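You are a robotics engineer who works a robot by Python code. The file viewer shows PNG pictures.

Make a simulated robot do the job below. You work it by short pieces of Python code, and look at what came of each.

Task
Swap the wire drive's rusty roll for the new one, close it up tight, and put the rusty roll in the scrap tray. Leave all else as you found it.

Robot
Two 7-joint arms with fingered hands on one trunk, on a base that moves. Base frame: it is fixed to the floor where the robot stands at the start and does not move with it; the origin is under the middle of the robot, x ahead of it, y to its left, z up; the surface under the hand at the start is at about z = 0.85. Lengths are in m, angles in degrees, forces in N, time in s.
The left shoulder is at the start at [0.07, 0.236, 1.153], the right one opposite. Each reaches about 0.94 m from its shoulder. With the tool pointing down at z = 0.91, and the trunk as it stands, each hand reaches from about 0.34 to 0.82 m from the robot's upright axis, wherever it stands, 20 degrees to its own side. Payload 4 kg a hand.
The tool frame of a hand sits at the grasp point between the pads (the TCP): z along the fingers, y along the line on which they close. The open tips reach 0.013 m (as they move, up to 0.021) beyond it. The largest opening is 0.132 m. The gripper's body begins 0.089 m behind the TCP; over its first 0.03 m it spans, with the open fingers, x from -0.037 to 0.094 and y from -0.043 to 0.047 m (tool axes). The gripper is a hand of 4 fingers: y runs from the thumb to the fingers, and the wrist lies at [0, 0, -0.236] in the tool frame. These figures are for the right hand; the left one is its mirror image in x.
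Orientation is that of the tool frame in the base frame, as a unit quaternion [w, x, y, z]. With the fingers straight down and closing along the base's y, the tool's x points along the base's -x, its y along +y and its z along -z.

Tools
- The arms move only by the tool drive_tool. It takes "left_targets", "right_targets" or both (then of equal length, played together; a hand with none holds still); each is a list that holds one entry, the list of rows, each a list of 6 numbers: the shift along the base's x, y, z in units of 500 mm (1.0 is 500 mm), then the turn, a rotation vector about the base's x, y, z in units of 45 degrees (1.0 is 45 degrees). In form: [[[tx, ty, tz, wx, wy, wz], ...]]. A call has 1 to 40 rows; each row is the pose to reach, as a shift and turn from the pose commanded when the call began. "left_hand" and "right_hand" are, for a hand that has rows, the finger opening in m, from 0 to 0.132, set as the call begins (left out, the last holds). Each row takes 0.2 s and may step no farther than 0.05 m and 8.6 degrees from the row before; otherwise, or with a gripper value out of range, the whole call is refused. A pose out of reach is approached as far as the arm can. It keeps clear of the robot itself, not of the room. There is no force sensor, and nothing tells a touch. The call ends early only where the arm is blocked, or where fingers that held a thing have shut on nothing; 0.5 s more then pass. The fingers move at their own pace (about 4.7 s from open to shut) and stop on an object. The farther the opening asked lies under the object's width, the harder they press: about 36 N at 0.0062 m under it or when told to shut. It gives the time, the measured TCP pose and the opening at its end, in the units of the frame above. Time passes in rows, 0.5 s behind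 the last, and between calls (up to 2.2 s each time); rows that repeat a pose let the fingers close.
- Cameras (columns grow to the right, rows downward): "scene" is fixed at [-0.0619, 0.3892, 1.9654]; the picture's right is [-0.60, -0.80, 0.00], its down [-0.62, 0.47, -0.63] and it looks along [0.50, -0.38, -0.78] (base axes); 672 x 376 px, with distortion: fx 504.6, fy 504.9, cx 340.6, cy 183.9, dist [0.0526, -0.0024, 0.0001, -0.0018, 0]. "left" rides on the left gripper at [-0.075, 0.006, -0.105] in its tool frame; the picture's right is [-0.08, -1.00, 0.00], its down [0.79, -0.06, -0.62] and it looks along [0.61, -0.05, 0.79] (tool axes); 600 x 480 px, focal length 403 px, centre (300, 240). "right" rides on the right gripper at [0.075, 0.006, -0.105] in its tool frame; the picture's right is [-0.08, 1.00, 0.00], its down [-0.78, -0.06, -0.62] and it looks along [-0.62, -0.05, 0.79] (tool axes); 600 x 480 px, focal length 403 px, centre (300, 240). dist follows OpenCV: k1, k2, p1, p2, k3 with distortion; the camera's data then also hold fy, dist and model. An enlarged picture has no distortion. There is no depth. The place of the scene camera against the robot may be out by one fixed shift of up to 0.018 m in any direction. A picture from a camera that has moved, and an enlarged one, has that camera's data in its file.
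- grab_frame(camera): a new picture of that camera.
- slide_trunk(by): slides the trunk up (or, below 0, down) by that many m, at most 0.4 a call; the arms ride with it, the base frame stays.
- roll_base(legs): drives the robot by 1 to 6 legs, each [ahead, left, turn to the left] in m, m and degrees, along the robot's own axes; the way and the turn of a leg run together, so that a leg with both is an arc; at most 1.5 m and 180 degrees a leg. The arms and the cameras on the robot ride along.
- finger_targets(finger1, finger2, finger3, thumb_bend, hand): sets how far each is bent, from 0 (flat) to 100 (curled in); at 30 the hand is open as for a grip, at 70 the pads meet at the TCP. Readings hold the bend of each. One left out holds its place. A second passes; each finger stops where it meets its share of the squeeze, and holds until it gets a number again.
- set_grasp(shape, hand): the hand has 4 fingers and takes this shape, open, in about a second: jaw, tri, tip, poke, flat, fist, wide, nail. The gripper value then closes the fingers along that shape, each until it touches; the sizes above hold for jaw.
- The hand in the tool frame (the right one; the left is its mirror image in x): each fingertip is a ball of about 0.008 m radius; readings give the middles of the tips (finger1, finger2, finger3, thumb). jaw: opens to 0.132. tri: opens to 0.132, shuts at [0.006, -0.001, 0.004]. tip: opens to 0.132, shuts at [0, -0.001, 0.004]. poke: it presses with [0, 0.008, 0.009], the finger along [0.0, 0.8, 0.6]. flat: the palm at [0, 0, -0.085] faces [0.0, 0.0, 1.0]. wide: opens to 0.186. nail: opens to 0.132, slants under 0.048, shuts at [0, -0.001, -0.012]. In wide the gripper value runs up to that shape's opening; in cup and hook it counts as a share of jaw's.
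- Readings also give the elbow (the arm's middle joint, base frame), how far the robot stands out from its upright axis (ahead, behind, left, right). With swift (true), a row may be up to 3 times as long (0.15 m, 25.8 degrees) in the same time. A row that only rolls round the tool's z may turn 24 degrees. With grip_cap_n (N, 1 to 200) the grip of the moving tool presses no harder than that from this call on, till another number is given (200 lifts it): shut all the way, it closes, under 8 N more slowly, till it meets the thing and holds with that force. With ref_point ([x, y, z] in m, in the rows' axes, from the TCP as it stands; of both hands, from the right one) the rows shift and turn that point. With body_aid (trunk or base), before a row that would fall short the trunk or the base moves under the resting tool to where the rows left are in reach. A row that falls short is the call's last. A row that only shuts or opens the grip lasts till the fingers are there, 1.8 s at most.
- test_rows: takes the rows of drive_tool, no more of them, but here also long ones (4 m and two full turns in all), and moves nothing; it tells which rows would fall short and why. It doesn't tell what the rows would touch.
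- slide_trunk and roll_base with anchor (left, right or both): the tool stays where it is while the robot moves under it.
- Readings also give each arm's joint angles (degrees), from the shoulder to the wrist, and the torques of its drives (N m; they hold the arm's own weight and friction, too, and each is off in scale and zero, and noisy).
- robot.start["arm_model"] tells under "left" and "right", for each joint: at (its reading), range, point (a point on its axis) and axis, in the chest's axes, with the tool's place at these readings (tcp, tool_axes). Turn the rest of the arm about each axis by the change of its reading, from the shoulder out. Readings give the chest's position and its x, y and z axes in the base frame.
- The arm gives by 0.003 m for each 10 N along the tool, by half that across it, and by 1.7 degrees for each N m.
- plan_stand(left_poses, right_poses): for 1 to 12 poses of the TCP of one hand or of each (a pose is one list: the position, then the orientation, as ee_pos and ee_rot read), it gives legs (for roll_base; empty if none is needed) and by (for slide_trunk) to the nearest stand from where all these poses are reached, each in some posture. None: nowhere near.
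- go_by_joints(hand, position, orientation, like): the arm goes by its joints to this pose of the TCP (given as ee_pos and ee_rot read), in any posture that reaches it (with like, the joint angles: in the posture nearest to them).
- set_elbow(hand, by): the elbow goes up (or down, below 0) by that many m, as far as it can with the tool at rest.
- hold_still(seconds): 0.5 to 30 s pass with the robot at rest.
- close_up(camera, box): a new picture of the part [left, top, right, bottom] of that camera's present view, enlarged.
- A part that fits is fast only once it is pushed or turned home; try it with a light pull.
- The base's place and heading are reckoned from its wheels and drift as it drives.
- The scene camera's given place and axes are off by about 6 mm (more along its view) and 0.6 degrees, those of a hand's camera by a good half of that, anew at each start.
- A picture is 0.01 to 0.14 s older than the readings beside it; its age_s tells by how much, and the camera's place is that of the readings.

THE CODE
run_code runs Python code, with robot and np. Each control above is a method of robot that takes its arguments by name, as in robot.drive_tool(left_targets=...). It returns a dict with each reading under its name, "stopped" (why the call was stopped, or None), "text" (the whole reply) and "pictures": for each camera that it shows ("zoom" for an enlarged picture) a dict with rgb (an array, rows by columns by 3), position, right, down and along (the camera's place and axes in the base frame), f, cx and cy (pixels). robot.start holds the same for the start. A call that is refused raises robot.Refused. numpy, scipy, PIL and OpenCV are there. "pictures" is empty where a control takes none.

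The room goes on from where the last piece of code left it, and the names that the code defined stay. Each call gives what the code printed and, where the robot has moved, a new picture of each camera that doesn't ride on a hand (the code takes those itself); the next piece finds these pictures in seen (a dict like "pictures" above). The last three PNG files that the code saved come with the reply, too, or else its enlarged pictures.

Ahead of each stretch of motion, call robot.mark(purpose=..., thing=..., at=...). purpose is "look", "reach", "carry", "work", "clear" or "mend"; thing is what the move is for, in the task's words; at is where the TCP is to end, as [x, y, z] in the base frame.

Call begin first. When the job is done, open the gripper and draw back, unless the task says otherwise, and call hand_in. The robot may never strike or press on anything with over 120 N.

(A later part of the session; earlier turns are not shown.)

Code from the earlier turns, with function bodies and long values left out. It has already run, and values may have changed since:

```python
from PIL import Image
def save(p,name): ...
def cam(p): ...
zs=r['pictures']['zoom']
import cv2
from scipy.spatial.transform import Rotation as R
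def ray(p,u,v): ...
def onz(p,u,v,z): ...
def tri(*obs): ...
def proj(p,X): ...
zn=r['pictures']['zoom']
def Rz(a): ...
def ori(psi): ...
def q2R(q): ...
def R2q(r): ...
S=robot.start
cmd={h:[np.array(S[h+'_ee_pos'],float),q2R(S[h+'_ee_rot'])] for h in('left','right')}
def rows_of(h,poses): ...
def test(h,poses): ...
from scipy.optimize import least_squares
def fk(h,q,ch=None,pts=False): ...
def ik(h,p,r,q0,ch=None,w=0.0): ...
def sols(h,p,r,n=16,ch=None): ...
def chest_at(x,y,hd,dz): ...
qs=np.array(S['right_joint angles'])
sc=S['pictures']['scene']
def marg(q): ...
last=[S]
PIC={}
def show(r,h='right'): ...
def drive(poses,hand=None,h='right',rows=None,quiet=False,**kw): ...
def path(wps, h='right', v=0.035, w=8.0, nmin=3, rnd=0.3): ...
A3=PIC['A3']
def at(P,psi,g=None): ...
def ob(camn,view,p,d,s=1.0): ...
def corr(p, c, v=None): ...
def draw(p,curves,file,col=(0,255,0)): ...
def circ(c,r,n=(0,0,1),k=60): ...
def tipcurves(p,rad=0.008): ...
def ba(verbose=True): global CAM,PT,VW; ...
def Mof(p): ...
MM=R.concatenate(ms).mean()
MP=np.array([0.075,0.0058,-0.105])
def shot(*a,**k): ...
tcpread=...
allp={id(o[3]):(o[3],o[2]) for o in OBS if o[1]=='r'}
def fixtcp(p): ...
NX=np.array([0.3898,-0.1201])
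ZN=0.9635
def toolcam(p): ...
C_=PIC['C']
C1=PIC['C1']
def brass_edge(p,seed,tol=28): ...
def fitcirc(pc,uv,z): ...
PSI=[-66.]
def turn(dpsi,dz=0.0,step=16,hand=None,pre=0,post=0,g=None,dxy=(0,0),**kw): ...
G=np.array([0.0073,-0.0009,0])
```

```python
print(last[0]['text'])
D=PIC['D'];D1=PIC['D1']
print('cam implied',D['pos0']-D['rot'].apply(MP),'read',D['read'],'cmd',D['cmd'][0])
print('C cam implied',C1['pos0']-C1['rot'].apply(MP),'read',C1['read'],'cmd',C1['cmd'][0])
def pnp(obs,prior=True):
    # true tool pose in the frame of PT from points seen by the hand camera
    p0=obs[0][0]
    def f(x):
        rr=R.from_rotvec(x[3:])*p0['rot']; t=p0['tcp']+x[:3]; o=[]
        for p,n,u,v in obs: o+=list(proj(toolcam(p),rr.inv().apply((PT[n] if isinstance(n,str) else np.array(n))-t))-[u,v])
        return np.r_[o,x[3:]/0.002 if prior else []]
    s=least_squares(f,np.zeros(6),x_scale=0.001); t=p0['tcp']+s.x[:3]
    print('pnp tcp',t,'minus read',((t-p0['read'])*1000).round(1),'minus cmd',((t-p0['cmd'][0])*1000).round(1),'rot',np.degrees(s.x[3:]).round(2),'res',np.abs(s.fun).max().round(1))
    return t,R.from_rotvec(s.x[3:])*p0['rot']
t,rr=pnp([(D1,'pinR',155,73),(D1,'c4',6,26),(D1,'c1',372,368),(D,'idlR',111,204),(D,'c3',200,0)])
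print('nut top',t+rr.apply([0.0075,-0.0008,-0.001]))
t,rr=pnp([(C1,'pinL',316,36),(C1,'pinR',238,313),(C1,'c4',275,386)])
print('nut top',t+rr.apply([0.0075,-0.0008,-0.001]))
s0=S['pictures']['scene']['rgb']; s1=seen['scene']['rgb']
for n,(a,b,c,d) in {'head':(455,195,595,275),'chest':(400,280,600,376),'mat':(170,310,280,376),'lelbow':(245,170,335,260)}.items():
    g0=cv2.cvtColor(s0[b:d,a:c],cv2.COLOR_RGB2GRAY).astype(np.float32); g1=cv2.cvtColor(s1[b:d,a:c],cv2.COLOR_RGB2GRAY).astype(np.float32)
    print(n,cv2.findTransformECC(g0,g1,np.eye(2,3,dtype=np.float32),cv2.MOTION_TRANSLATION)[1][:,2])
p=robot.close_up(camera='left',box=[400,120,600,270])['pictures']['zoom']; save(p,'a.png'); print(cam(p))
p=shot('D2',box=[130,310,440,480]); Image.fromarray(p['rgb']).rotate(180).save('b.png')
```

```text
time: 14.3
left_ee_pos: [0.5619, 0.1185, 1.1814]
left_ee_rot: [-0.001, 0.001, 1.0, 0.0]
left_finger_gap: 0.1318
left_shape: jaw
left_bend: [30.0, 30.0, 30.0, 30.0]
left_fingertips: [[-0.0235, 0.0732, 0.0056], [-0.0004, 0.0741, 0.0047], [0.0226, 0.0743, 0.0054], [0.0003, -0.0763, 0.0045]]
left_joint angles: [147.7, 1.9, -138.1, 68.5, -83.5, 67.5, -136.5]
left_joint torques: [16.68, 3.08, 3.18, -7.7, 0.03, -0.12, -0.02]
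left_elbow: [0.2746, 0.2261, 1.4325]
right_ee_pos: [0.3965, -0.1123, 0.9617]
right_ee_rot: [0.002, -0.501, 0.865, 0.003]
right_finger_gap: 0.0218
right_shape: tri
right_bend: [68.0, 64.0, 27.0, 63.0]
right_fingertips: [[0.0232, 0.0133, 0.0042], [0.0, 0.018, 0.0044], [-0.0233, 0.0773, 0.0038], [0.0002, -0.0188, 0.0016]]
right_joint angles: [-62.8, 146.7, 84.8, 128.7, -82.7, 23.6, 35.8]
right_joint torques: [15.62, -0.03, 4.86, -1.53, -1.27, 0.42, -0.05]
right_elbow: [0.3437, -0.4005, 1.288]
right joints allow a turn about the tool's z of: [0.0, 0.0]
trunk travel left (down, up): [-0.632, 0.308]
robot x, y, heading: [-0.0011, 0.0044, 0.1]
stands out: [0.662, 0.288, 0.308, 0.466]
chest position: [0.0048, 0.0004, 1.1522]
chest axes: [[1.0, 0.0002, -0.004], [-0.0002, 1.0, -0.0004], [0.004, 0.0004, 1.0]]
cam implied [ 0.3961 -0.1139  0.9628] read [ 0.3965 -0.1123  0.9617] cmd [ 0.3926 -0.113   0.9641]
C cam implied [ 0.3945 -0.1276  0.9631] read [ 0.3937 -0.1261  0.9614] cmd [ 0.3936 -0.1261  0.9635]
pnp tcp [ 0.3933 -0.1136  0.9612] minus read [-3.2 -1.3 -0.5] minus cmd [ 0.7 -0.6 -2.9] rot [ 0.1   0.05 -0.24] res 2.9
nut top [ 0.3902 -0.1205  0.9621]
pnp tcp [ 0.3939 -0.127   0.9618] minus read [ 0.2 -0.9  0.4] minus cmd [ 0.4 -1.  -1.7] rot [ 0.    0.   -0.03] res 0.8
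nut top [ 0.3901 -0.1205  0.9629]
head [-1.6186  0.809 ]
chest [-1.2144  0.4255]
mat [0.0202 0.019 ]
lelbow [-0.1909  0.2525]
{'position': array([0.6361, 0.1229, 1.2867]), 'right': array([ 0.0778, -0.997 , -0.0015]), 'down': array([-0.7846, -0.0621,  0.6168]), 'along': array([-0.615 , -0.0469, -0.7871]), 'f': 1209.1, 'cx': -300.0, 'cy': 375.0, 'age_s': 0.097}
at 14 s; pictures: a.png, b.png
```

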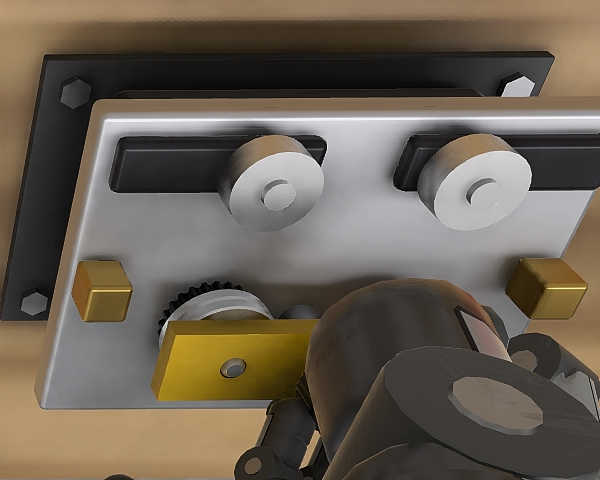

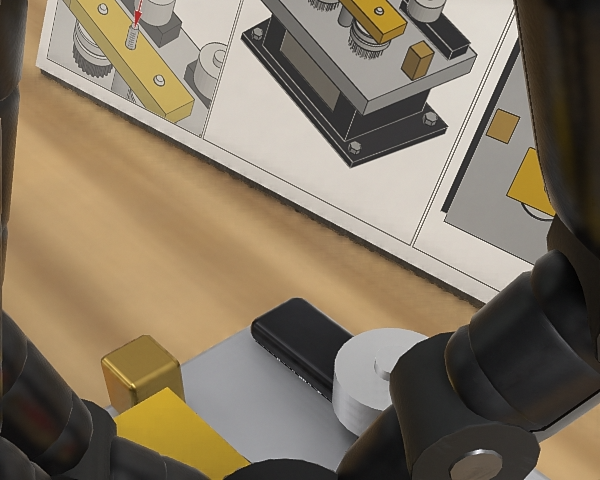

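```python
qn=np.array(last[0]['right_joint angles'])
keys={'nutHi':(0.39,-0.113,1.02),'nut':(0.39,-0.113,0.962),'roll':(0.393,-0.154,0.925),'tab':(0.43,-0.30,0.865),'tray':(0.57,-0.39,0.88),'new':(0.80,-0.218,0.86)}
for (x,y,hd,dz) in [(0,0,0,0),(-0.03,0,12,0),(-0.05,0,15,0),(-0.07,0,20,0),(-0.09,0,25,0),(-0.11,0,30,0),(-0.09,0.03,25,0),(0.02,0.0,25,0),(0.03,0.03,20,0)]:
    print(x,y,hd,dz)
    for k,p in keys.items():
        q,e=ik('right',np.array(p),ori(60),qs,chest_at(x,y,hd,dz),w=2)
        print('   ',k,q.round(0),round(e,1),fk('right',q,chest_at(x,y,hd,dz),True)[2][3])
def wrench(r,tq0=None):
    q=np.array(r['right_joint angles']); ch=[np.array(r['chest position']),np.array(r['chest axes']).T]; X,Rt=fk('right',q,ch); J=[]
    for i in range(7):
        q2=q.copy(); q2[i]+=0.01; X2,R2=fk('right',q2,ch); J.append(np.r_[X2-X,R.from_matrix(R2@Rt.T).as_rotvec()]/np.radians(0.01))
    return np.array(J)
J=wrench(last[0]); print(J); print('force by hand',np.linalg.solve(J[4:6,:2],np.array(last[0]['right_joint torques'][4:6])-[0.07,-0.15]))
print('card top-left',[onz(sc,164,209,z) for z in (1.0,1.05,1.1)])
```

```text
0 0 0 0
    nutHi [-55. 147.  85. 125. -84.  32.  33.] 1.2 [ 0.3189 -0.3971  1.3296]
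    nut [-62. 147.  83. 128. -82.  24.  35.] 0.7 [ 0.3401 -0.3972  1.2945]
    roll [-47. 146.  56. 132. -61.  22.  33.] 0.0 [ 0.2984 -0.4043  1.3497]
    tab [-42. 133.  31. 125. -57.  14.   6.] 0.0 [ 0.2535 -0.477   1.319 ]
    tray [-52. 140.  30.  88. -57.  29. -18.] 0.0 [ 0.3015 -0.4438  1.3023]
    new [-66. 147.  49.  76. -48.  21. -11.] 142.9 [ 0.3521 -0.4036  1.2587]
-0.03 0 12 0
    nutHi [-28. 141.  51. 131. -64.  38.  36.] 0.0 [ 0.271  -0.3798  1.3966]
    nut [-36. 140.  50. 134. -62.  28.  39.] 0.0 [ 0.3033 -0.3762  1.3706]
    roll [-36. 136.  41. 136. -60.  21.  33.] 0.0 [ 0.2989 -0.4027  1.3532]
    tab [-25. 123.  10. 127. -57.  13.   3.] 0.0 [ 0.25   -0.4735  1.318 ]
    tray [-40. 130.  13.  92. -55.  29. -19.] 0.0 [ 0.3032 -0.4363  1.3095]
    new [-66. 147.  37.  63. -49.  31. -11.] 88.6 [ 0.3986 -0.3256  1.2536]
-0.05 0 15 0
    nutHi [-25. 139.  46. 130. -64.  38.  34.] 0.0 [ 0.262  -0.3756  1.3952]
    nut [-34. 138.  45. 133. -62.  28.  36.] 0.0 [ 0.2932 -0.373   1.3695]
    roll [-33. 134.  36. 135. -60.  21.  31.] 0.0 [ 0.2886 -0.3992  1.3521]
    tab [-21. 122.   5. 125. -57.  14.   2.] 0.0 [ 0.2427 -0.4667  1.3173]
    tray [-38. 129.  10.  89. -55.  30. -20.] 0.0 [ 0.2997 -0.4258  1.3078]
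    new [-66. 147.  32.  59. -46.  35. -10.] 85.2 [ 0.3951 -0.3048  1.2516]
-0.07 0 20 0
    nutHi [-20. 136.  38. 130. -65.  37.  32.] 0.0 [ 0.2543 -0.3718  1.3939]
    nut [-28. 134.  37. 133. -62.  28.  34.] 0.0 [ 0.2851 -0.3701  1.3687]
    roll [-26. 130.  27. 135. -61.  21.  29.] 0.0 [ 0.2799 -0.3956  1.3511]
    tab [-11. 121.  -7. 124. -57.  14.  -0.] 0.0 [ 0.2354 -0.4579  1.3179]
    tray [-33. 126.   2.  87. -54.  31. -21.] 0.0 [ 0.2974 -0.4147  1.3071]
    new [-66. 147.  21.  54. -39.  43.  -6.] 72.1 [ 0.4    -0.2695  1.2482]
-0.09 0 25 0
    nutHi [-13. 134.  28. 130. -65.  37.  30.] 0.0 [ 0.2447 -0.3667  1.3926]
    nut [-21. 131.  28. 133. -63.  28.  32.] 0.0 [ 0.2751 -0.3661  1.3676]
    roll [-18. 127.  17. 134. -61.  21.  26.] 0.0 [ 0.2692 -0.3908  1.3501]
    tab [ -1. 121. -20. 123. -56.  15.  -3.] 0.0 [ 0.2275 -0.4465  1.3196]
    tray [-27. 123.  -7.  85. -54.  32. -23.] 0.0 [ 0.2951 -0.4013  1.306 ]
    new [-66. 147.   6.  49. -25.  52.   5.] 60.3 [ 0.4016 -0.2347  1.2447]
-0.11 0 30 0
    nutHi [ -5. 133.  17. 130. -66.  37.  27.] 0.0 [ 0.2334 -0.3599  1.3914]
    nut [-12. 129.  16. 132. -63.  28.  29.] 0.0 [ 0.2631 -0.3605  1.3668]
    roll [ -8. 125.   4. 133. -61.  21.  23.] 0.0 [ 0.2567 -0.3841  1.3497]
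    tab [  8. 121. -32. 121. -55.  16.  -5.] 0.0 [ 0.2191 -0.4331  1.3214]
    tray [-21. 122. -17.  83. -53.  34. -24.] 0.0 [ 0.2928 -0.3852  1.3048]
    new [-66. 147. -10.  47.  -5.  57.  22.] 53.5 [ 0.4    -0.1996  1.243 ]
-0.09 0.03 25 0
    nutHi [ -7. 133.  21. 131. -66.  37.  25.] 0.0 [ 0.2253 -0.3547  1.3916]
    nut [-14. 129.  20. 134. -63.  28.  27.] 0.0 [ 0.2557 -0.3564  1.3672]
    roll [-11. 126.   8. 134. -61.  21.  21.] 0.0 [ 0.2488 -0.379   1.3498]
    tab [  4. 121. -27. 121. -56.  16.  -8.] 0.0 [ 0.2131 -0.4241  1.3205]
    tray [-27. 123. -10.  82. -53.  34. -27.] 0.0 [ 0.2925 -0.3758  1.3033]
    new [-66. 147.  -0.  48. -17.  55.   9.] 56.6 [ 0.4014 -0.2081  1.2437]
0.02 0.0 25 0
    nutHi [-28. 121.  64. 144. -84.  44.  45.] 22.4 [ 0.3947 -0.3975  1.325 ]
    nut [-44. 119.  67. 144. -84.  32.  45.] 36.0 [ 0.43   -0.3871  1.2851]
    roll [-38. 110.  52. 144. -84.  25.  34.] 44.2 [ 0.4066 -0.4282  1.2549]
    tab [ 23. 124. -42. 143. -57.   8.   1.] 0.0 [ 0.2613 -0.4765  1.3245]
    tray [  4. 122. -31. 110. -55.  22. -19.] 0.0 [ 0.3192 -0.4524  1.3264]
    new [-62. 144.  16.  60. -47.  46.  -7.] 0.1 [ 0.504  -0.2484  1.2618]
0.03 0.03 20 0
    nutHi [-28. 121.  65. 144. -84.  43.  40.] 21.2 [ 0.3705 -0.3973  1.3247]
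    nut [-44. 119.  68. 144. -84.  32.  40.] 34.8 [ 0.4063 -0.3899  1.285 ]
    roll [-39. 111.  53. 144. -84.  24.  30.] 40.4 [ 0.3797 -0.4288  1.2548]
    tab [ 18. 123. -37. 140. -57.   9.  -3.] 0.0 [ 0.2466 -0.4622  1.3239]
    tray [ -4. 122. -23. 107. -55.  23. -22.] 0.0 [ 0.3136 -0.4369  1.3234]
    new [-66. 147.  23.  55. -52.  45. -14.] 1.3 [ 0.5    -0.2388  1.2486]
[[ 0.1875  0.0005  0.3205  0.0002 -1.      0.0014]
 [-0.1094  0.1995 -0.0564 -0.4564  0.0012  0.8898]
 [ 0.056   0.2622  0.2671  0.7438 -0.5483  0.3823]
 [-0.2859 -0.0923 -0.1213 -0.4103  0.0769  0.9087]
 [-0.031   0.2934  0.0025  0.9104  0.0927  0.4032]
 [-0.235  -0.0248 -0.0007 -0.105   0.9944  0.0084]
 [-0.      0.      0.      0.0022  0.0087 -1.    ]]
force by hand [-1.9219 -4.7705]
card top-left [array([0.7521, 0.2953, 1.    ]), array([0.71  , 0.3001, 1.05  ]), array([0.6678, 0.305 , 1.1   ])]
at 14 s; pictures: none, as the robot has not moved
```

```python
robot.mark(purpose='reach',thing="the wire drive's nut (make room for the arm and grip anew)",at=[0.394,-0.126,0.964])
r=drive([tuple(cmd['right'])],hand=0.048)
r=robot.roll_base(legs=[[-0.069,0.012,20]],anchor='right'); last[0]=r; print(r['text']); show(r)
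p=shot('E',file='a.png')
p=shot('E1',box=[130,60,490,348],file='b.png')
```

```text
t 16.1 stop None pos [0.3955, -0.1154, 0.964] err mm [ 2.9 -2.4 -0.1] rot err [ 0.31 -0.08 -0.25] gap 0.0489
   q [-62.6, 146.7, 84.7, 128.8, -82.9, 23.7, 36.1] tq [14.73, 0.94, 5.75, -2.58, 0.06, -0.13, -0.05]
   tips [[0.0234, 0.0313, 0.0047], [0.0002, 0.0319, 0.005], [-0.0232, 0.1033, -0.0134], [0.0002, -0.0343, 0.0027]] [56.0, 55.0, 0.0, 55.0]
time: 16.6
left_ee_pos: [0.5605, 0.1171, 1.1829]
left_ee_rot: [-0.001, 0.001, 1.0, 0.0]
left_finger_gap: 0.1318
left_shape: jaw
left_bend: [30.0, 30.0, 30.0, 30.0]
left_fingertips: [[-0.0235, 0.0732, 0.0056], [-0.0004, 0.0741, 0.0047], [0.0226, 0.0743, 0.0054], [0.0003, -0.0763, 0.0045]]
left_joint angles: [147.6, 1.9, -138.2, 68.4, -83.5, 67.6, -136.6]
left_joint torques: [17.33, 2.73, 3.02, -7.95, -0.04, -0.01, -0.01]
left_elbow: [0.2746, 0.2261, 1.4325]
right_ee_pos: [0.3955, -0.1153, 0.964]
right_ee_rot: [0.002, -0.498, 0.867, 0.002]
right_finger_gap: 0.0489
right_shape: tri
right_bend: [56.0, 55.0, 0.0, 55.0]
right_fingertips: [[0.0234, 0.0313, 0.0047], [0.0002, 0.0319, 0.005], [-0.0233, 0.1029, -0.0117], [0.0002, -0.0343, 0.0027]]
right_joint angles: [-62.6, 146.7, 84.7, 128.8, -82.9, 23.7, 36.1]
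right_joint torques: [14.93, 0.6, 5.74, -2.56, 0.07, -0.13, -0.04]
right_elbow: [0.3469, -0.3988, 1.2941]
trunk travel left (down, up): [-0.631, 0.309]
robot x, y, heading: [-0.0011, 0.0043, 0.1]
stands out: [0.661, 0.288, 0.307, 0.467]
chest position: [0.0046, -0.0005, 1.1514]
chest axes: [[1.0, 0.0, -0.0034], [0.0, 1.0, 0.0005], [0.0034, -0.0005, 1.0]]
cut short: leg 1
t 16.6 stop None pos [0.3955, -0.1153, 0.964] err mm [ 2.9 -2.3 -0.1] rot err [ 0.31 -0.08 -0.25] gap 0.0489
   q [-62.6, 146.7, 84.7, 128.8, -82.9, 23.7, 36.1] tq [14.93, 0.6, 5.74, -2.56, 0.07, -0.13, -0.04]
   tips [[0.0234, 0.0313, 0.0047], [0.0002, 0.0319, 0.005], [-0.0233, 0.1029, -0.0117], [0.0002, -0.0343, 0.0027]] [56.0, 55.0, 0.0, 55.0]
at 17 s; pictures: scene, a.png, b.png
```

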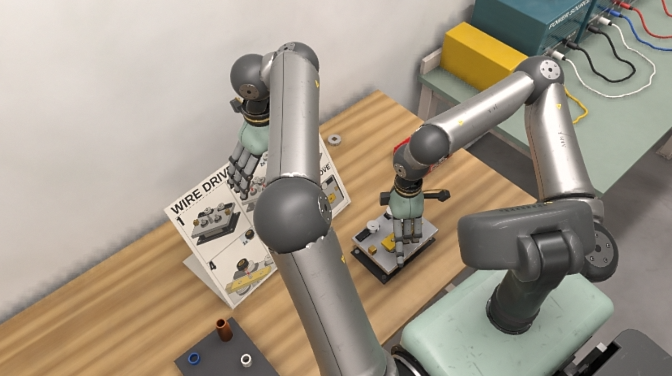

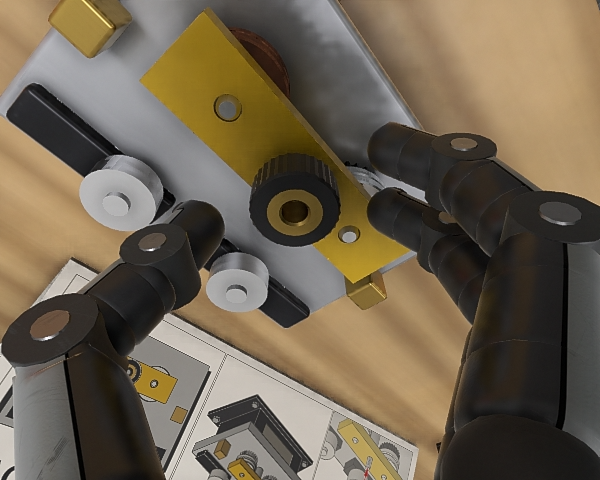

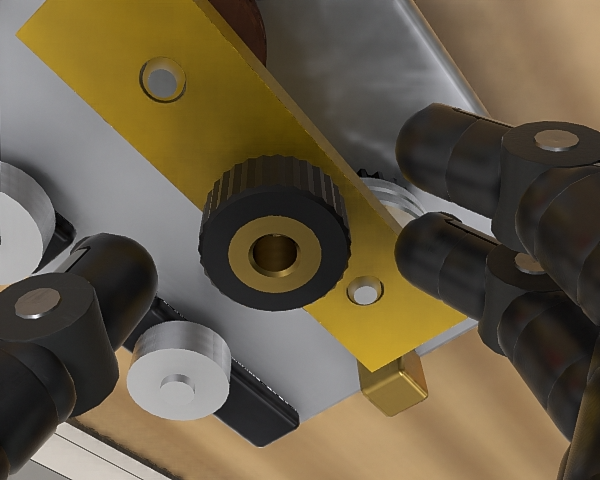

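```python
E=PIC['E'];E1=PIC['E1']
print('cam implied',E['pos0']-E['rot'].apply(MP),'read',E['read'],'cmd',E['cmd'][0])
t,rr=pnp([(E1,'pinR',161,81),(E1,'c4',15,35),(E1,'c1',372,373),(E,'idlR',115,206),(E,'c3',206,8),(E1,'pinL',365,295),(E1,'idlL',176,393)])
def nut_tool(p,seed,rad=0.00892):
    e=brass_edge(p,seed); pc=toolcam(p); c,_=fitcirc(pc,e,0.0); z=pc['position'][2]+(0-pc['position'][2])*rad/c[2]; c,sd=fitcirc(pc,e,z); return np.r_[c[:2],z],sd
n,sd=nut_tool(E1,(238,256)); print(n,sd,t+rr.apply(n))
for nm,r in (('E',last[0]),):
    print(fk('right',r['right_joint angles'],[np.array(r['chest position']),np.array(r['chest axes']).T])[0],fk('right',r['right_joint angles'],chest_at(0,0,0,0))[0])
for q in ([-20.4,146.4,26.0,96.5,-74.3,50.0,37.8],[-30.2,146.7,62.7,124.8,-69.1,44.5,95.6],[-45.6,146.6,71.2,128.0,-72.4,33.1,159.4],[-52.4,146.6,72.3,129.9,-72.8,26.4,161.4],[-62.8,146.7,84.8,128.7,-82.7,23.6,35.8]): print(fk('right',q)[0])
```

```text
cam implied [ 0.3936 -0.1144  0.9639] read [ 0.3955 -0.1153  0.964 ] cmd [ 0.3926 -0.113   0.9641]
pnp tcp [ 0.3925 -0.1156  0.9625] minus read [-3.  -0.3 -1.5] minus cmd [-0.1 -2.6 -1.6] rot [-0.01  0.07  0.11] res 2.8
[ 0.005  -0.0003 -0.    ] 5.983407765351521e-05 [ 0.3903 -0.1201  0.9626]
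[ 0.3912 -0.1137  0.9648] [ 0.3872 -0.1132  0.9668]
[ 0.4976 -0.3599  1.1094]
[ 0.394  -0.1471  1.0676]
[ 0.3926 -0.1274  1.0032]
[ 0.3902 -0.1254  0.9644]
[ 0.3902 -0.112   0.9651]
at 17 s; pictures: none, as the robot has not moved
```

```python
r=turn(-124,step=20)
print([l for l in r['text'].split('\n') if 'allow' in l])
r=robot.roll_base(legs=[[-0.069,0.012,20]],anchor='right'); last[0]=r; print(r['text'][r['text'].find('right_elbow'):]); show(r)
p=shot('F',file='a.png')
p=shot('F1',box=[130,60,490,348],file='b.png')
p=shot('Fs',camera='scene',box=[370,200,435,255],file='c.png')
```

```text
refused row 3 steps farther than a row can; nothing moved
t 19.0 stop None pos [0.3955, -0.1274, 0.9627] err mm [ 1.7 -1.4 -1.4] rot err [-0.16 -0.04 -0.17] gap 0.0489
   q [-52.6, 146.5, 72.7, 130.0, -73.3, 25.9, 159.7] tq [13.67, 0.64, 5.46, -3.15, 0.08, -0.21, -0.08]
   tips [[0.0234, 0.0313, 0.0047], [0.0002, 0.0319, 0.005], [-0.0233, 0.1029, -0.0117], [0.0002, -0.0343, 0.0027]] [56.0, 55.0, 0.0, 55.0]
["right joints allow a turn about the tool's z of: [10.0, -330.0]"]
right_elbow: [0.316, -0.4097, 1.2895]
trunk travel left (down, up): [-0.632, 0.308]
robot x, y, heading: [-0.0714, -0.0005, 19.7]
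stands out: [0.661, 0.288, 0.306, 0.592]
chest position: [-0.0687, -0.0011, 1.1526]
chest axes: [[0.9408, 0.3389, -0.0027], [-0.3389, 0.9408, 0.0012], [0.0029, -0.0002, 1.0]]
t 22.4 stop None pos [0.3914, -0.1304, 0.9638] err mm [-2.4 -4.4 -0.3] rot err [-0.24 -0.39 -0.27] gap 0.0489
   q [-45.6, 122.0, 63.4, 133.0, -84.0, 24.1, 154.9] tq [11.36, 6.81, 5.41, -2.96, 0.07, -0.18, -0.07]
   tips [[0.0234, 0.0313, 0.0047], [0.0002, 0.0319, 0.005], [-0.0233, 0.1029, -0.0117], [0.0002, -0.0343, 0.0027]] [56.0, 55.0, 0.0, 55.0]
at 22 s; pictures: scene, a.png, b.png, c.png
```

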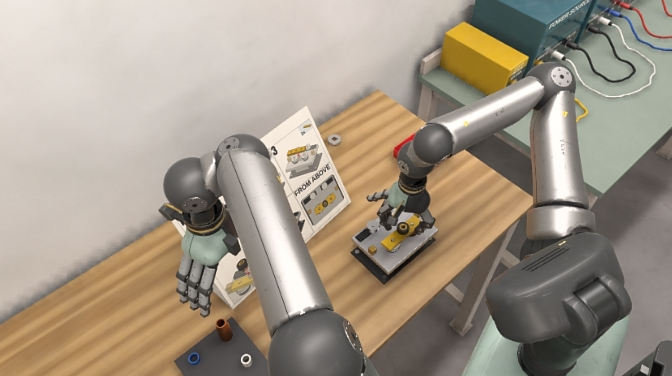

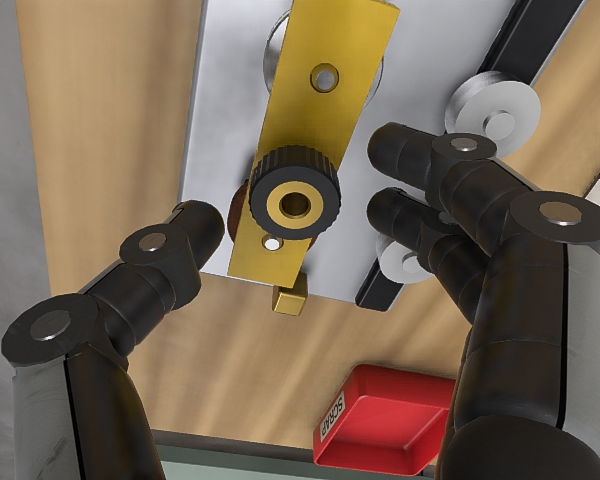

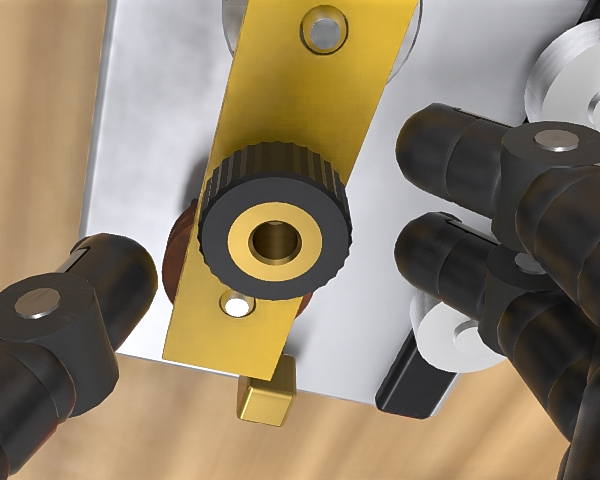

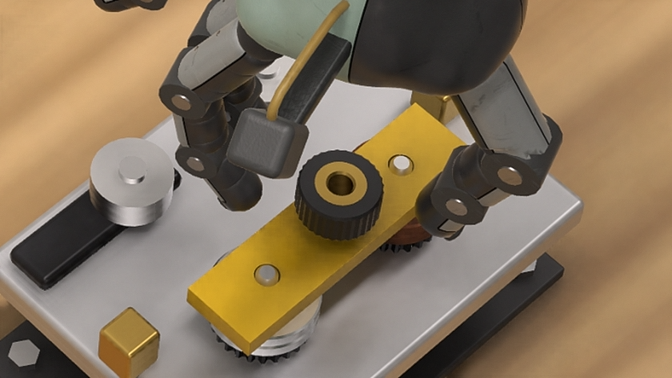

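```python
F=PIC['F'];F1=PIC['F1']
t,rr=pnp([(F1,'pinL',324,34),(F1,'pinR',237,308),(F1,'c3',162,358),(F1,'c4',273,381),(F,'idlL',500,127),(F,'c1',400,9)])
n,sd=nut_tool(F1,(238,243)); print(n,sd,t+rr.apply(n))
t,rr=pnp([(C_,k,*v) for k,v in {'pinL':(314,39),'pinR':(237,314),'c3':(164,366),'c4':(273,386)}.items()])
n,sd=nut_tool(C_,(232,249)); print(n,sd,t+rr.apply(n))
def nut_scene(p,seed):
    e=brass_edge(p,seed); pc=corr(p,CAM['s']); c,sd=fitcirc(pc,e,0.963); o=pc['position']; d=np.r_[c[:2],0.963]-o
    s=((PT['nut'][:2]-o[:2])@d[:2])/(d[:2]@d[:2]); return o+s*d,c[2],sd
print(nut_scene(zs,(336,143)),nut_scene(PIC['Cs'],(320,183)),nut_scene(PIC['Fs'],(320,182)),sep='\n')
p=shot('card',camera='scene',box=[255,100,360,245],file='a.png')
```

```text
pnp tcp [ 0.3934 -0.1274  0.963 ] minus read [ 2.   3.  -0.8] minus cmd [-0.4 -1.4 -1.1] rot [-0.01  0.03  0.  ] res 2.3
[ 0.0078 -0.0001  0.0001] 6.213354198657088e-05 [ 0.3899 -0.1203  0.9629]
pnp tcp [ 0.3941 -0.1262  0.9624] minus read [ 0.3 -0.6  0.9] minus cmd [ 0.5 -0.2 -1.1] rot [-0. -0. -0.] res 0.4
[ 0.0072 -0.0013 -0.0006] 6.0628307338397925e-05 [ 0.39   -0.1202  0.963 ]
(array([ 0.3898, -0.1202,  0.9638]), np.float64(0.008894797315290725), np.float64(9.158482047382275e-05))
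(array([ 0.3898, -0.1202,  0.964 ]), np.float64(0.008867015020293207), np.float64(0.00010693610190279142))
(array([ 0.3899, -0.1202,  0.9644]), np.float64(0.008853697654522295), np.float64(0.00010439950090237202))
at 22 s; pictures: a.png
```

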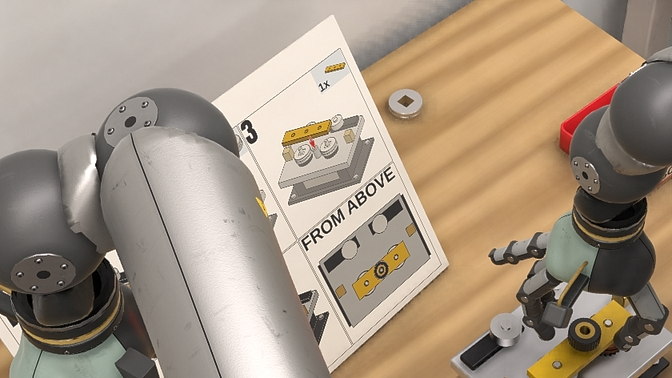

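```python
cmd['right'][0]=np.array([0.3934,-0.1274,0.9641]); cmd['right'][1]=ori(-64)
G=np.array([0.0078,-0.0003,0])
r=robot.set_elbow(hand='right',by=0.07); last[0]=r; show(r)
robot.mark(purpose='work',thing="the wire drive's nut (unscrew)",at=[0.39,-0.12,0.966])
r=turn(310,dz=0.0013,step=16,hand=0.014,pre=2,swift=True)
print([l for l in r['text'].split('\n') if 'allow' in l])
p=shot('H1',box=[130,60,490,348],file='a.png')
p=shot('Hs',camera='scene',box=[370,200,435,255],file='b.png')
print(nut_tool(PIC['H1'],(238,245)))
```

```text
t 23.5 stop None pos [0.3926, -0.1295, 0.9646] err mm [-0.8 -2.1  0.5] rot err [-0.24 -0.39 -0.27] gap 0.0489
   q [-27.4, 130.4, 39.3, 133.9, -67.2, 27.2, 156.5] tq [10.38, 6.78, 4.97, -3.33, -0.02, -0.15, -0.08]
   tips [[0.0234, 0.0313, 0.0047], [0.0002, 0.0319, 0.005], [-0.0233, 0.1029, -0.0117], [0.0002, -0.0343, 0.0027]] [56.0, 55.0, 0.0, 55.0]
t 29.5 stop None pos [0.3855, -0.1315, 0.9636] err mm [-1.3 -3.7 -1.8] rot err [-0.51 -0.06 -0.5 ] gap 0.0199
   q [-22.2, 134.8, 32.1, 135.3, -60.3, 28.5, -151.4] tq [10.97, 7.45, 5.94, -4.66, 0.83, -0.72, -0.03]
   tips [[0.0229, 0.0141, 0.0036], [0.0003, 0.0169, 0.0047], [-0.0229, 0.0829, 0.0024], [-0.0003, -0.018, 0.0022]] [67.0, 65.0, 19.0, 63.0]
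["right joints allow a turn about the tool's z of: [320.0, -20.0]"]
(array([ 0.0091, -0.001 , -0.0006]), np.float64(6.706945103327982e-05))
at 30 s; pictures: scene, a.png, b.png
```

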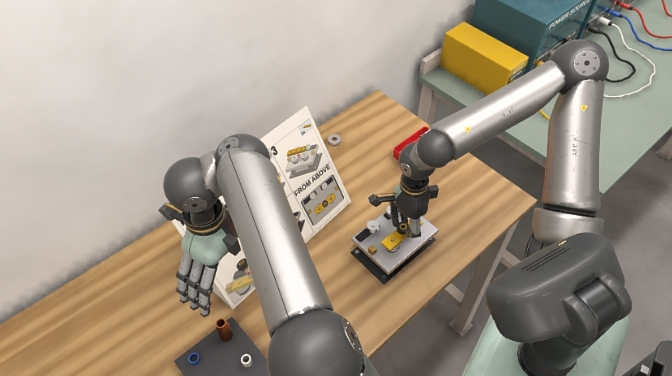

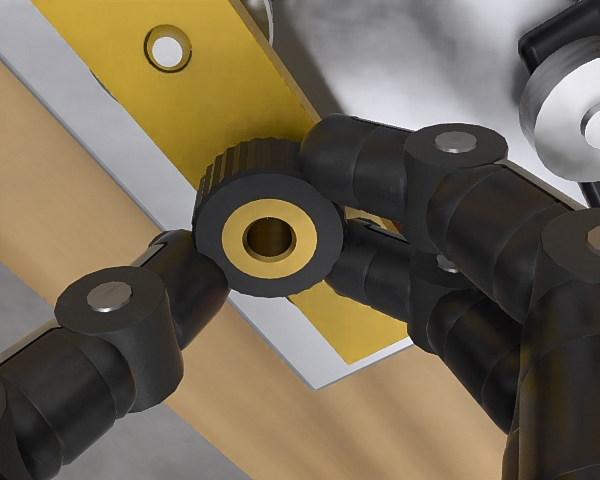

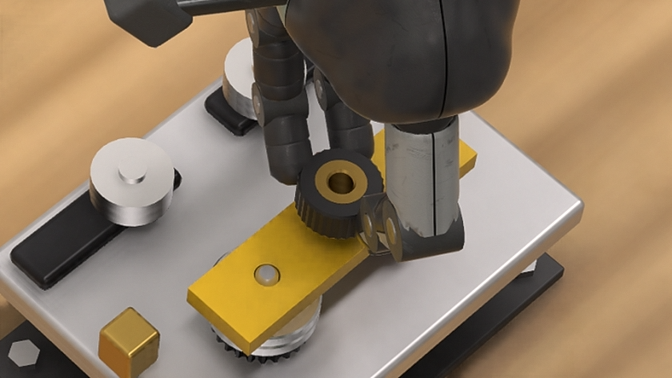

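```python
print(nut_scene(PIC['Hs'],(321,180)))
H1=PIC['H1']
t,rr=pnp([(H1,'pinL',167,52),(H1,'c3',346,366)]); print(t+rr.apply(nut_tool(H1,(238,245))[0]))
# stud top seen in the bore at the start
for nm,v in (('A1','A'),('B1','B')):
    pc=corr(PIC[nm],CAM['r'],VW[v])
    big=dict(pc); c=proj(pc,PT['nut']); x0,y0=int(c[0]-50),int(c[1]-50)
    big['rgb']=cv2.resize((255*(pc['rgb'][y0:y0+100,x0:x0+100]/255.)**0.7).astype(np.uint8),None,fx=5,fy=5,interpolation=cv2.INTER_CUBIC); big.update(f=pc['f']*5,cx=(pc['cx']-x0+.5)*5-.5,cy=(pc['cy']-y0+.5)*5-.5)
    draw(big,[circ(PT['nut']-[0,0,d],0.003) for d in (0.012,0.015)]+[circ(PT['nut'],0.005)],nm+'.png')
J=wrench(last[0]); print('force by hand',np.linalg.solve(J[4:6,:2],np.array(last[0]['right_joint torques'][4:6])-[0.07,-0.15]))
```

```text
(array([ 0.3899, -0.1202,  0.9654]), np.float64(0.008927047847408135), np.float64(9.632822149875173e-05))
pnp tcp [ 0.3874 -0.1289  0.9639] minus read [1.9 2.6 0.3] minus cmd [ 0.6 -1.1 -1.5] rot [ 0.02 -0.    0.06] res 0.7
[ 0.3903 -0.1202  0.9645]
force by hand [2.2164 2.8217]
at 30 s; pictures: A1.png, B1.png
```

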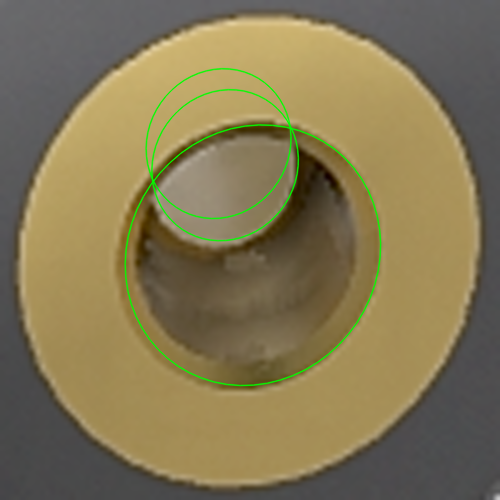

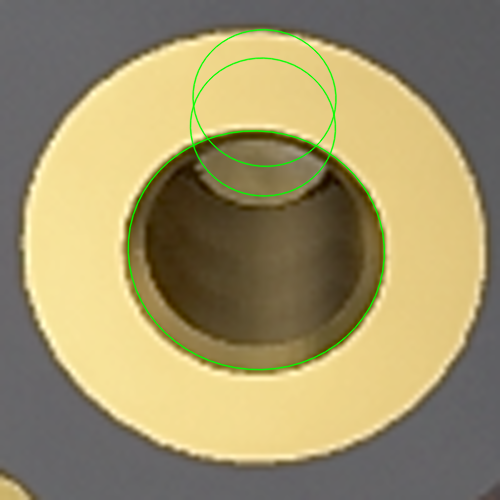

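```python
def seed_tool(p,P): return tuple(np.round(proj(toolcam(p),np.array(P)+[0,-0.007,0])).astype(int))
def see_nut(tag,guess=(0.008,-0.0005,-0.0005)):
    p=shot(tag,box=[130,60,490,348],file='a.png'); n,sd=nut_tool(p,seed_tool(p,guess)); return n,sd
def scene_z(tag,zg):
    p=shot(tag,camera='scene',box=[370,200,435,255],file='b.png'); s=proj(corr(p,CAM['s']),np.r_[PT['nut'][:2],zg])
    a=nut_scene(p,(int(s[0]-21),int(s[1]))); return a[0][2],a[2]
TOT=[436.]
def unscrew(k,down,dxy=(0,0),bias=0.0015):
    r=turn(-70-PSI[0],dz=-down,step=24,hand=0.040,pre=1,swift=True,dxy=dxy,quiet=True)
    n,sd=see_nut('U%da'%k); print('open: nut in tool',n,round(sd,5),r['right_joint angles'])
    assert sd<2e-4 and np.linalg.norm(n[:2]-G[:2])<0.002 and abs(n[2])<0.003 and not r['stopped']
    r=turn(326,dz=0.00113+bias,step=18,hand=0.015,pre=1,g=np.r_[n[:2],0],swift=True,quiet=True); TOT[0]+=326
    ze=0.9639+TOT[0]/360*0.00125
    n2,sd=see_nut('U%db'%k); z,s2=scene_z('U%ds'%k,ze)
    print('held',n2,round(sd,5),'z',round(z,4),'expected',round(ze,4),round(s2,5),r['right_joint torques'],r['right_finger_gap'],r['time'])
    return z-ze
G=np.array([0.0075,-0.0008,0])
e=unscrew(1,0.0,dxy=(-0.001,0.0009))
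```

```text
open: nut in tool [ 0.0068  0.0003 -0.0005] 6e-05 [-31.1, 127.7, 44.9, 133.9, -71.4, 26.7, 162.7]
held [ 0.0067  0.0001 -0.0006] 7e-05 z 0.9666 expected 0.9665 0.0001 [11.12, 7.92, 4.04, -4.11, -0.93, -0.27, -0.09] 0.0211 40.0
at 40 s; pictures: scene, a.png, b.png
```

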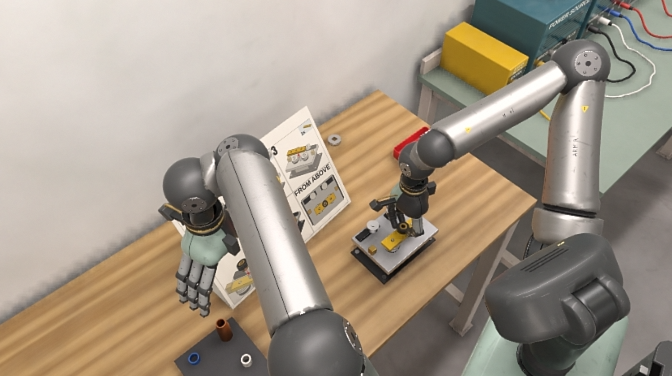

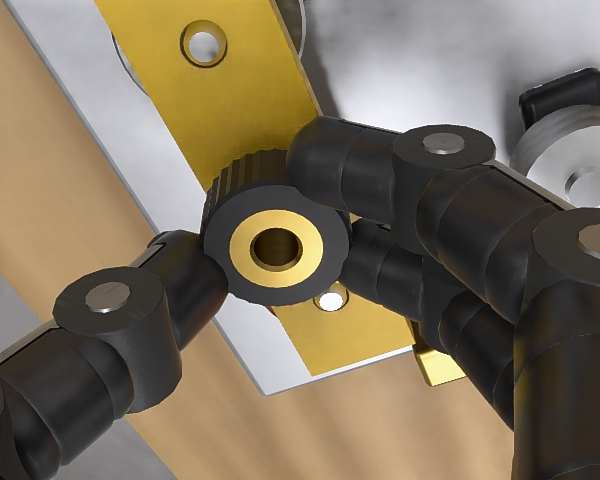

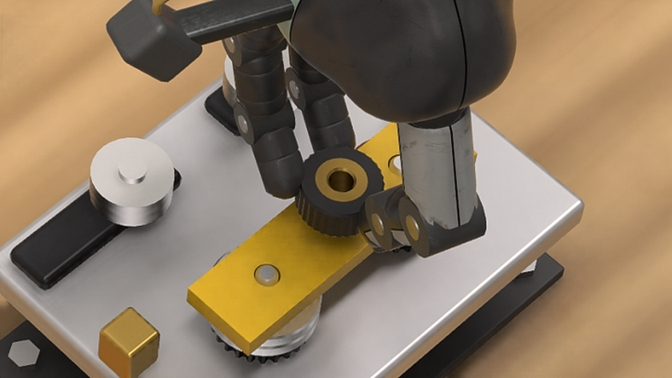

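```python
AX=(cmd['right'][0]+cmd['right'][1].apply([0.0068,0.0003,0]))[:2]+[0,-0.0004]; print(AX)
for k in range(2,7):
    d=AX-(cmd['right'][0]+cmd['right'][1].apply(G))[:2]
    e=unscrew(k,0.0015,dxy=d)
    if abs(e)>0.0005: break
print(TOT)
```

```text
[ 0.3894 -0.1204]
open: nut in tool [ 0.0087 -0.0005 -0.0008] 6e-05 [-31.1, 127.4, 45.1, 133.7, -72.0, 26.8, 162.0]
held [ 0.0083 -0.0002 -0.0006] 6e-05 z 0.9678 expected 0.9677 0.0001 [12.35, 7.42, 5.83, -5.43, -0.24, -0.61, -0.06] 0.02 50.6
open: nut in tool [ 0.0088 -0.001  -0.0008] 6e-05 [-30.7, 127.6, 44.7, 133.7, -71.9, 26.9, 162.0]
held [ 0.0091 -0.0005 -0.0004] 6e-05 z 0.9689 expected 0.9688 0.00011 [12.52, 7.7, 5.53, -4.54, 0.34, -0.14, -0.06] 0.0205 61.0
open: nut in tool [ 0.0085 -0.001  -0.0017] 7e-05 [-30.5, 127.6, 44.8, 133.7, -71.8, 27.1, 162.3]
held [ 0.0102 -0.0001 -0.0021] 0.00011 z 0.9718 expected 0.9699 0.00012 [9.78, 7.88, 4.59, -4.16, 0.24, -0.36, 0.0] 0.0206 71.6
[1740.0]
at 72 s; pictures: scene, a.png, b.png
```

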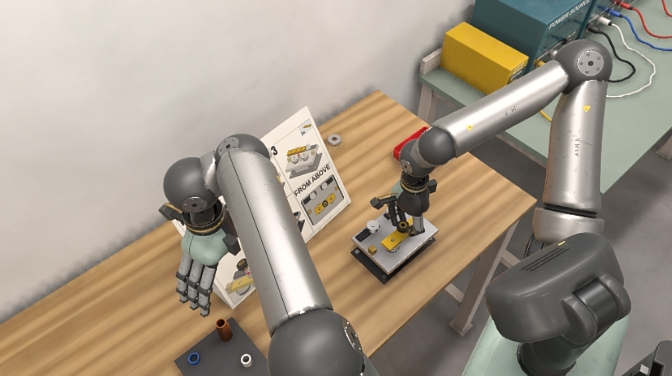

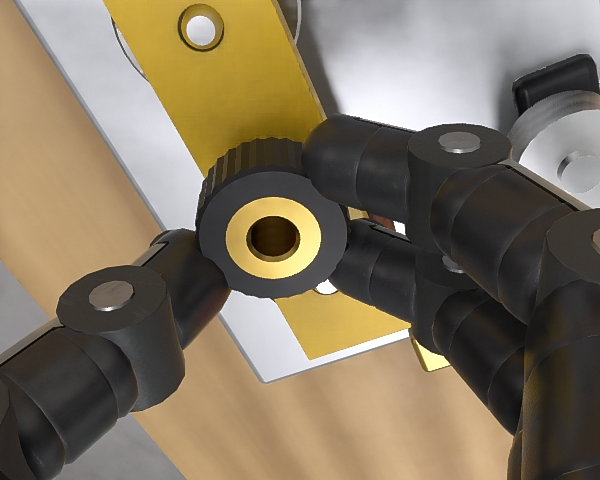

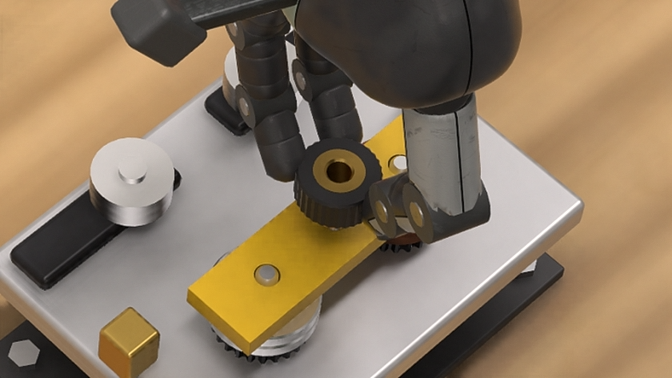

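```python
def fit_circle3d(pc,uv,rad,c0):
    o=np.array(pc['position']); Dd=np.array([ray(pc,u,v)[1] for u,v in uv])
    def f(x):
        n=np.array([x[3],x[4],1.]); n/=np.linalg.norm(n); t=((x[:3]-o)@n)/(Dd@n)
        return (np.linalg.norm(o+Dd*t[:,None]-x[:3],axis=1)-rad)*1000
    s=least_squares(f,np.r_[c0,0,0],x_scale=[.001,.001,.001,.05,.05],loss='soft_l1',f_scale=0.1)
    return s.x[:3],np.degrees(np.arctan(s.x[3:])),round(np.std(s.fun),3)
for k in ('U3a','U3b','U4a','U4b'):
    p=PIC[k]; print(k,fit_circle3d(toolcam(p),brass_edge(p,(236,240)),0.00892,[0.008,0,0]))
p=shot('U4z',box=[243,160,343,240],file='a.png')
print(fit_circle3d(toolcam(p),brass_edge(p,seed_tool(p,[0.0102,0,-0.002])),0.00898,[0.008,0,0]))
show(last[0])
```

```text
U3a (array([ 0.0087, -0.0011, -0.0006]), array([-0.0176, -0.25  ]), np.float64(0.062))
U3b (array([ 0.0091, -0.0004, -0.0005]), array([ 0.1901, -0.2639]), np.float64(0.058))
U4a (array([ 0.0083, -0.001 , -0.0014]), array([-0.0922, -0.059 ]), np.float64(0.061))
U4b (array([ 0.0095, -0.0002, -0.0011]), array([-1.7138, -2.0837]), np.float64(0.056))
(array([ 0.0092, -0.0002, -0.0007]), array([-1.4705, -1.7047]), np.float64(0.02))
t 71.6 stop None pos [0.387, -0.1296, 0.9693] err mm [-0.8 -1.6 -2.1] rot err [-0.11 -0.23 -0.38] gap 0.0206
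   q [-20.9, 134.6, 31.9, 134.9, -60.4, 29.5, -162.1] tq [9.78, 7.88, 4.59, -4.16, 0.24, -0.36, 0.0]
   tips [[0.0227, 0.0149, 0.0035], [-0.0001, 0.0182, 0.0048], [-0.0234, 0.081, 0.003], [-0.0007, -0.0183, 0.0031]] [66.0, 64.0, 23.0, 64.0]
at 72 s; pictures: a.png
```

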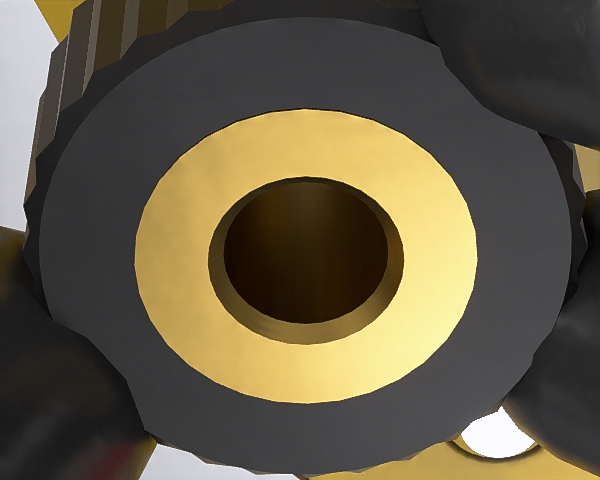

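```python
p=shot('foot',camera='scene',box=[370,268,400,288]); pc=corr(p,CAM['s'])
b=PT['b2']
draw(pc,[circ(b,0.006),circ(b-[0,0,0.004],0.006)],'a.png'); print(proj(pc,b),proj(pc,b-[0,0,0.01]))
pc=corr(zn,CAM['s']); NC=np.mean([PT['n%d'%i] for i in (1,2,3,4)],0)
draw(pc,[circ(NC,0.02),circ(NC-[0,0,0.012],0.02)],'b.png')
pc=corr(A3,CAM['r'],VW['A']); draw(pc,[circ(NC,0.02),circ(NC-[0,0,0.012],0.02)],'c.png'); print(NC)
```

```text
[315.04   171.3046] [311.1472 202.0762]
[ 0.8003 -0.2177  0.8591]
at 72 s; pictures: a.png, b.png, c.png
```

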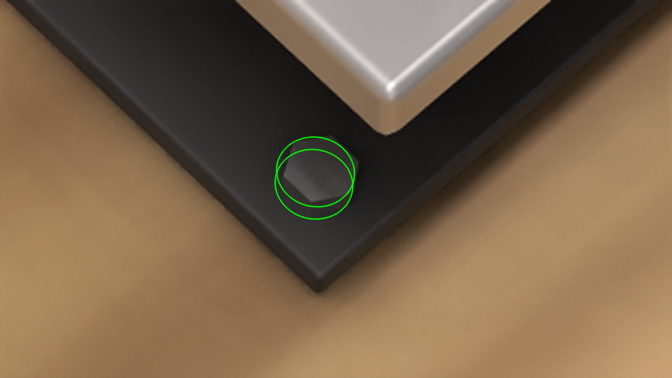

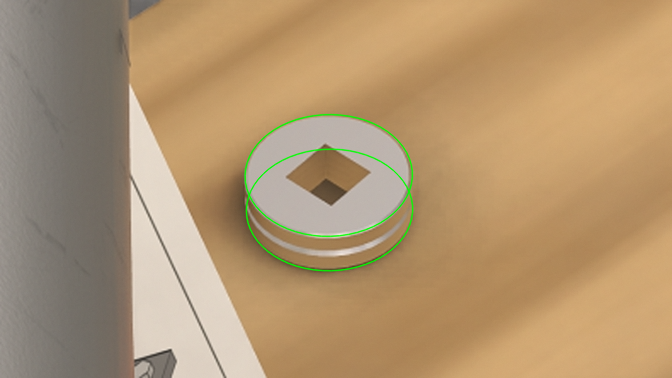

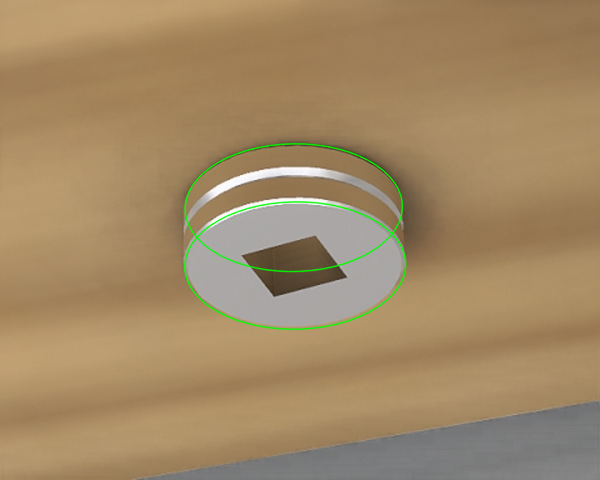

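```python
NUTOFF=(cmd['right'][0].copy(),cmd['right'][1])
GN=np.array([0.009,-0.0004,0]); NT=np.array([0.375,-0.415])
def seq(*parts):
    # chain path pieces; each is a list of poses or (waypoints, options)
    keep=list(cmd['right']); out=[]
    for pt in parts:
        ps=path(pt[0],**pt[1]) if isinstance(pt,tuple) else pt
        out+=ps; cmd['right']=[np.array(ps[-1][0]),ps[-1][1]]
    cmd['right']=keep; return out
def up(pose,*dzs): return [(pose[0]+[0,0,d],pose[1]) for d in dzs]
end=at((*NT,0.8705),176,GN)
ps=seq(up(NUTOFF,0.003,0.009,0.018),([at((0.385,-0.27,0.995),216,GN),at((*NT,0.905),176,GN)],{}),up(end,0.02,0.011,0.006))
test('right',ps)
robot.mark(purpose='carry',thing="the wire drive's nut",at=[float(a) for a in end[0]])
r=drive(ps); tqa=np.array(r['right_joint torques']); PSI[0]=176
p=shot('N0',file='a.png'); pa=shot('N0z',box=[243,160,343,240])
print(fit_circle3d(toolcam(pa),brass_edge(pa,(170,260)),0.00898,[0.008,0,0]))
r=drive(up(end,0.003,0.001,0))
p=shot('N1',file='b.png'); pa=shot('N1z',box=[243,160,343,240])
print(fit_circle3d(toolcam(pa),brass_edge(pa,(170,260)),0.00898,[0.008,0,0]))
p=shot('Ns',camera='scene',box=[370,200,435,255],file='c.png')
```

```text
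every row is in reach
right fingertips at the last pose, as now bent (base frame): [[0.387, -0.433, 0.872], [0.364, -0.435, 0.871], [0.336, -0.496, 0.873], [0.366, -0.399, 0.873]]
t 75.8 stop None pos [0.3653, -0.4141, 0.8772] err mm [-0.7  0.7  0.7] rot err [-0.45  0.36 -0.24] gap 0.0206
   q [26.1, 123.5, -45.9, 126.6, -60.7, 14.8, -135.9] tq [2.12, 15.08, 5.23, -1.79, 0.07, -0.28, -0.02]
   tips [[0.0227, 0.0149, 0.0035], [0.0004, 0.0176, 0.0054], [-0.0227, 0.0779, 0.0041], [-0.0007, -0.0183, 0.0031]] [67.0, 65.0, 26.0, 64.0]
(array([ 0.0093, -0.0001, -0.0009]), array([-0.723 , -1.7699]), np.float64(0.021))
t 76.9 stop None pos [0.3653, -0.4166, 0.8703] err mm [-0.7 -1.8 -0.2] rot err [-0.45  0.25 -0.13] gap 0.0207
   q [25.9, 123.0, -46.6, 126.3, -60.2, 14.0, -136.1] tq [2.14, 14.84, 4.66, -1.23, -0.07, -0.01, -0.04]
   tips [[0.0227, 0.0149, 0.0035], [0.0004, 0.0176, 0.0054], [-0.0227, 0.0779, 0.0041], [-0.0007, -0.0183, 0.0031]] [67.0, 65.0, 26.0, 64.0]
(array([ 0.0093, -0.0002, -0.0011]), array([ 0.0399, -1.6334]), np.float64(0.021))
at 77 s; pictures: scene, a.png, b.png, c.png
```

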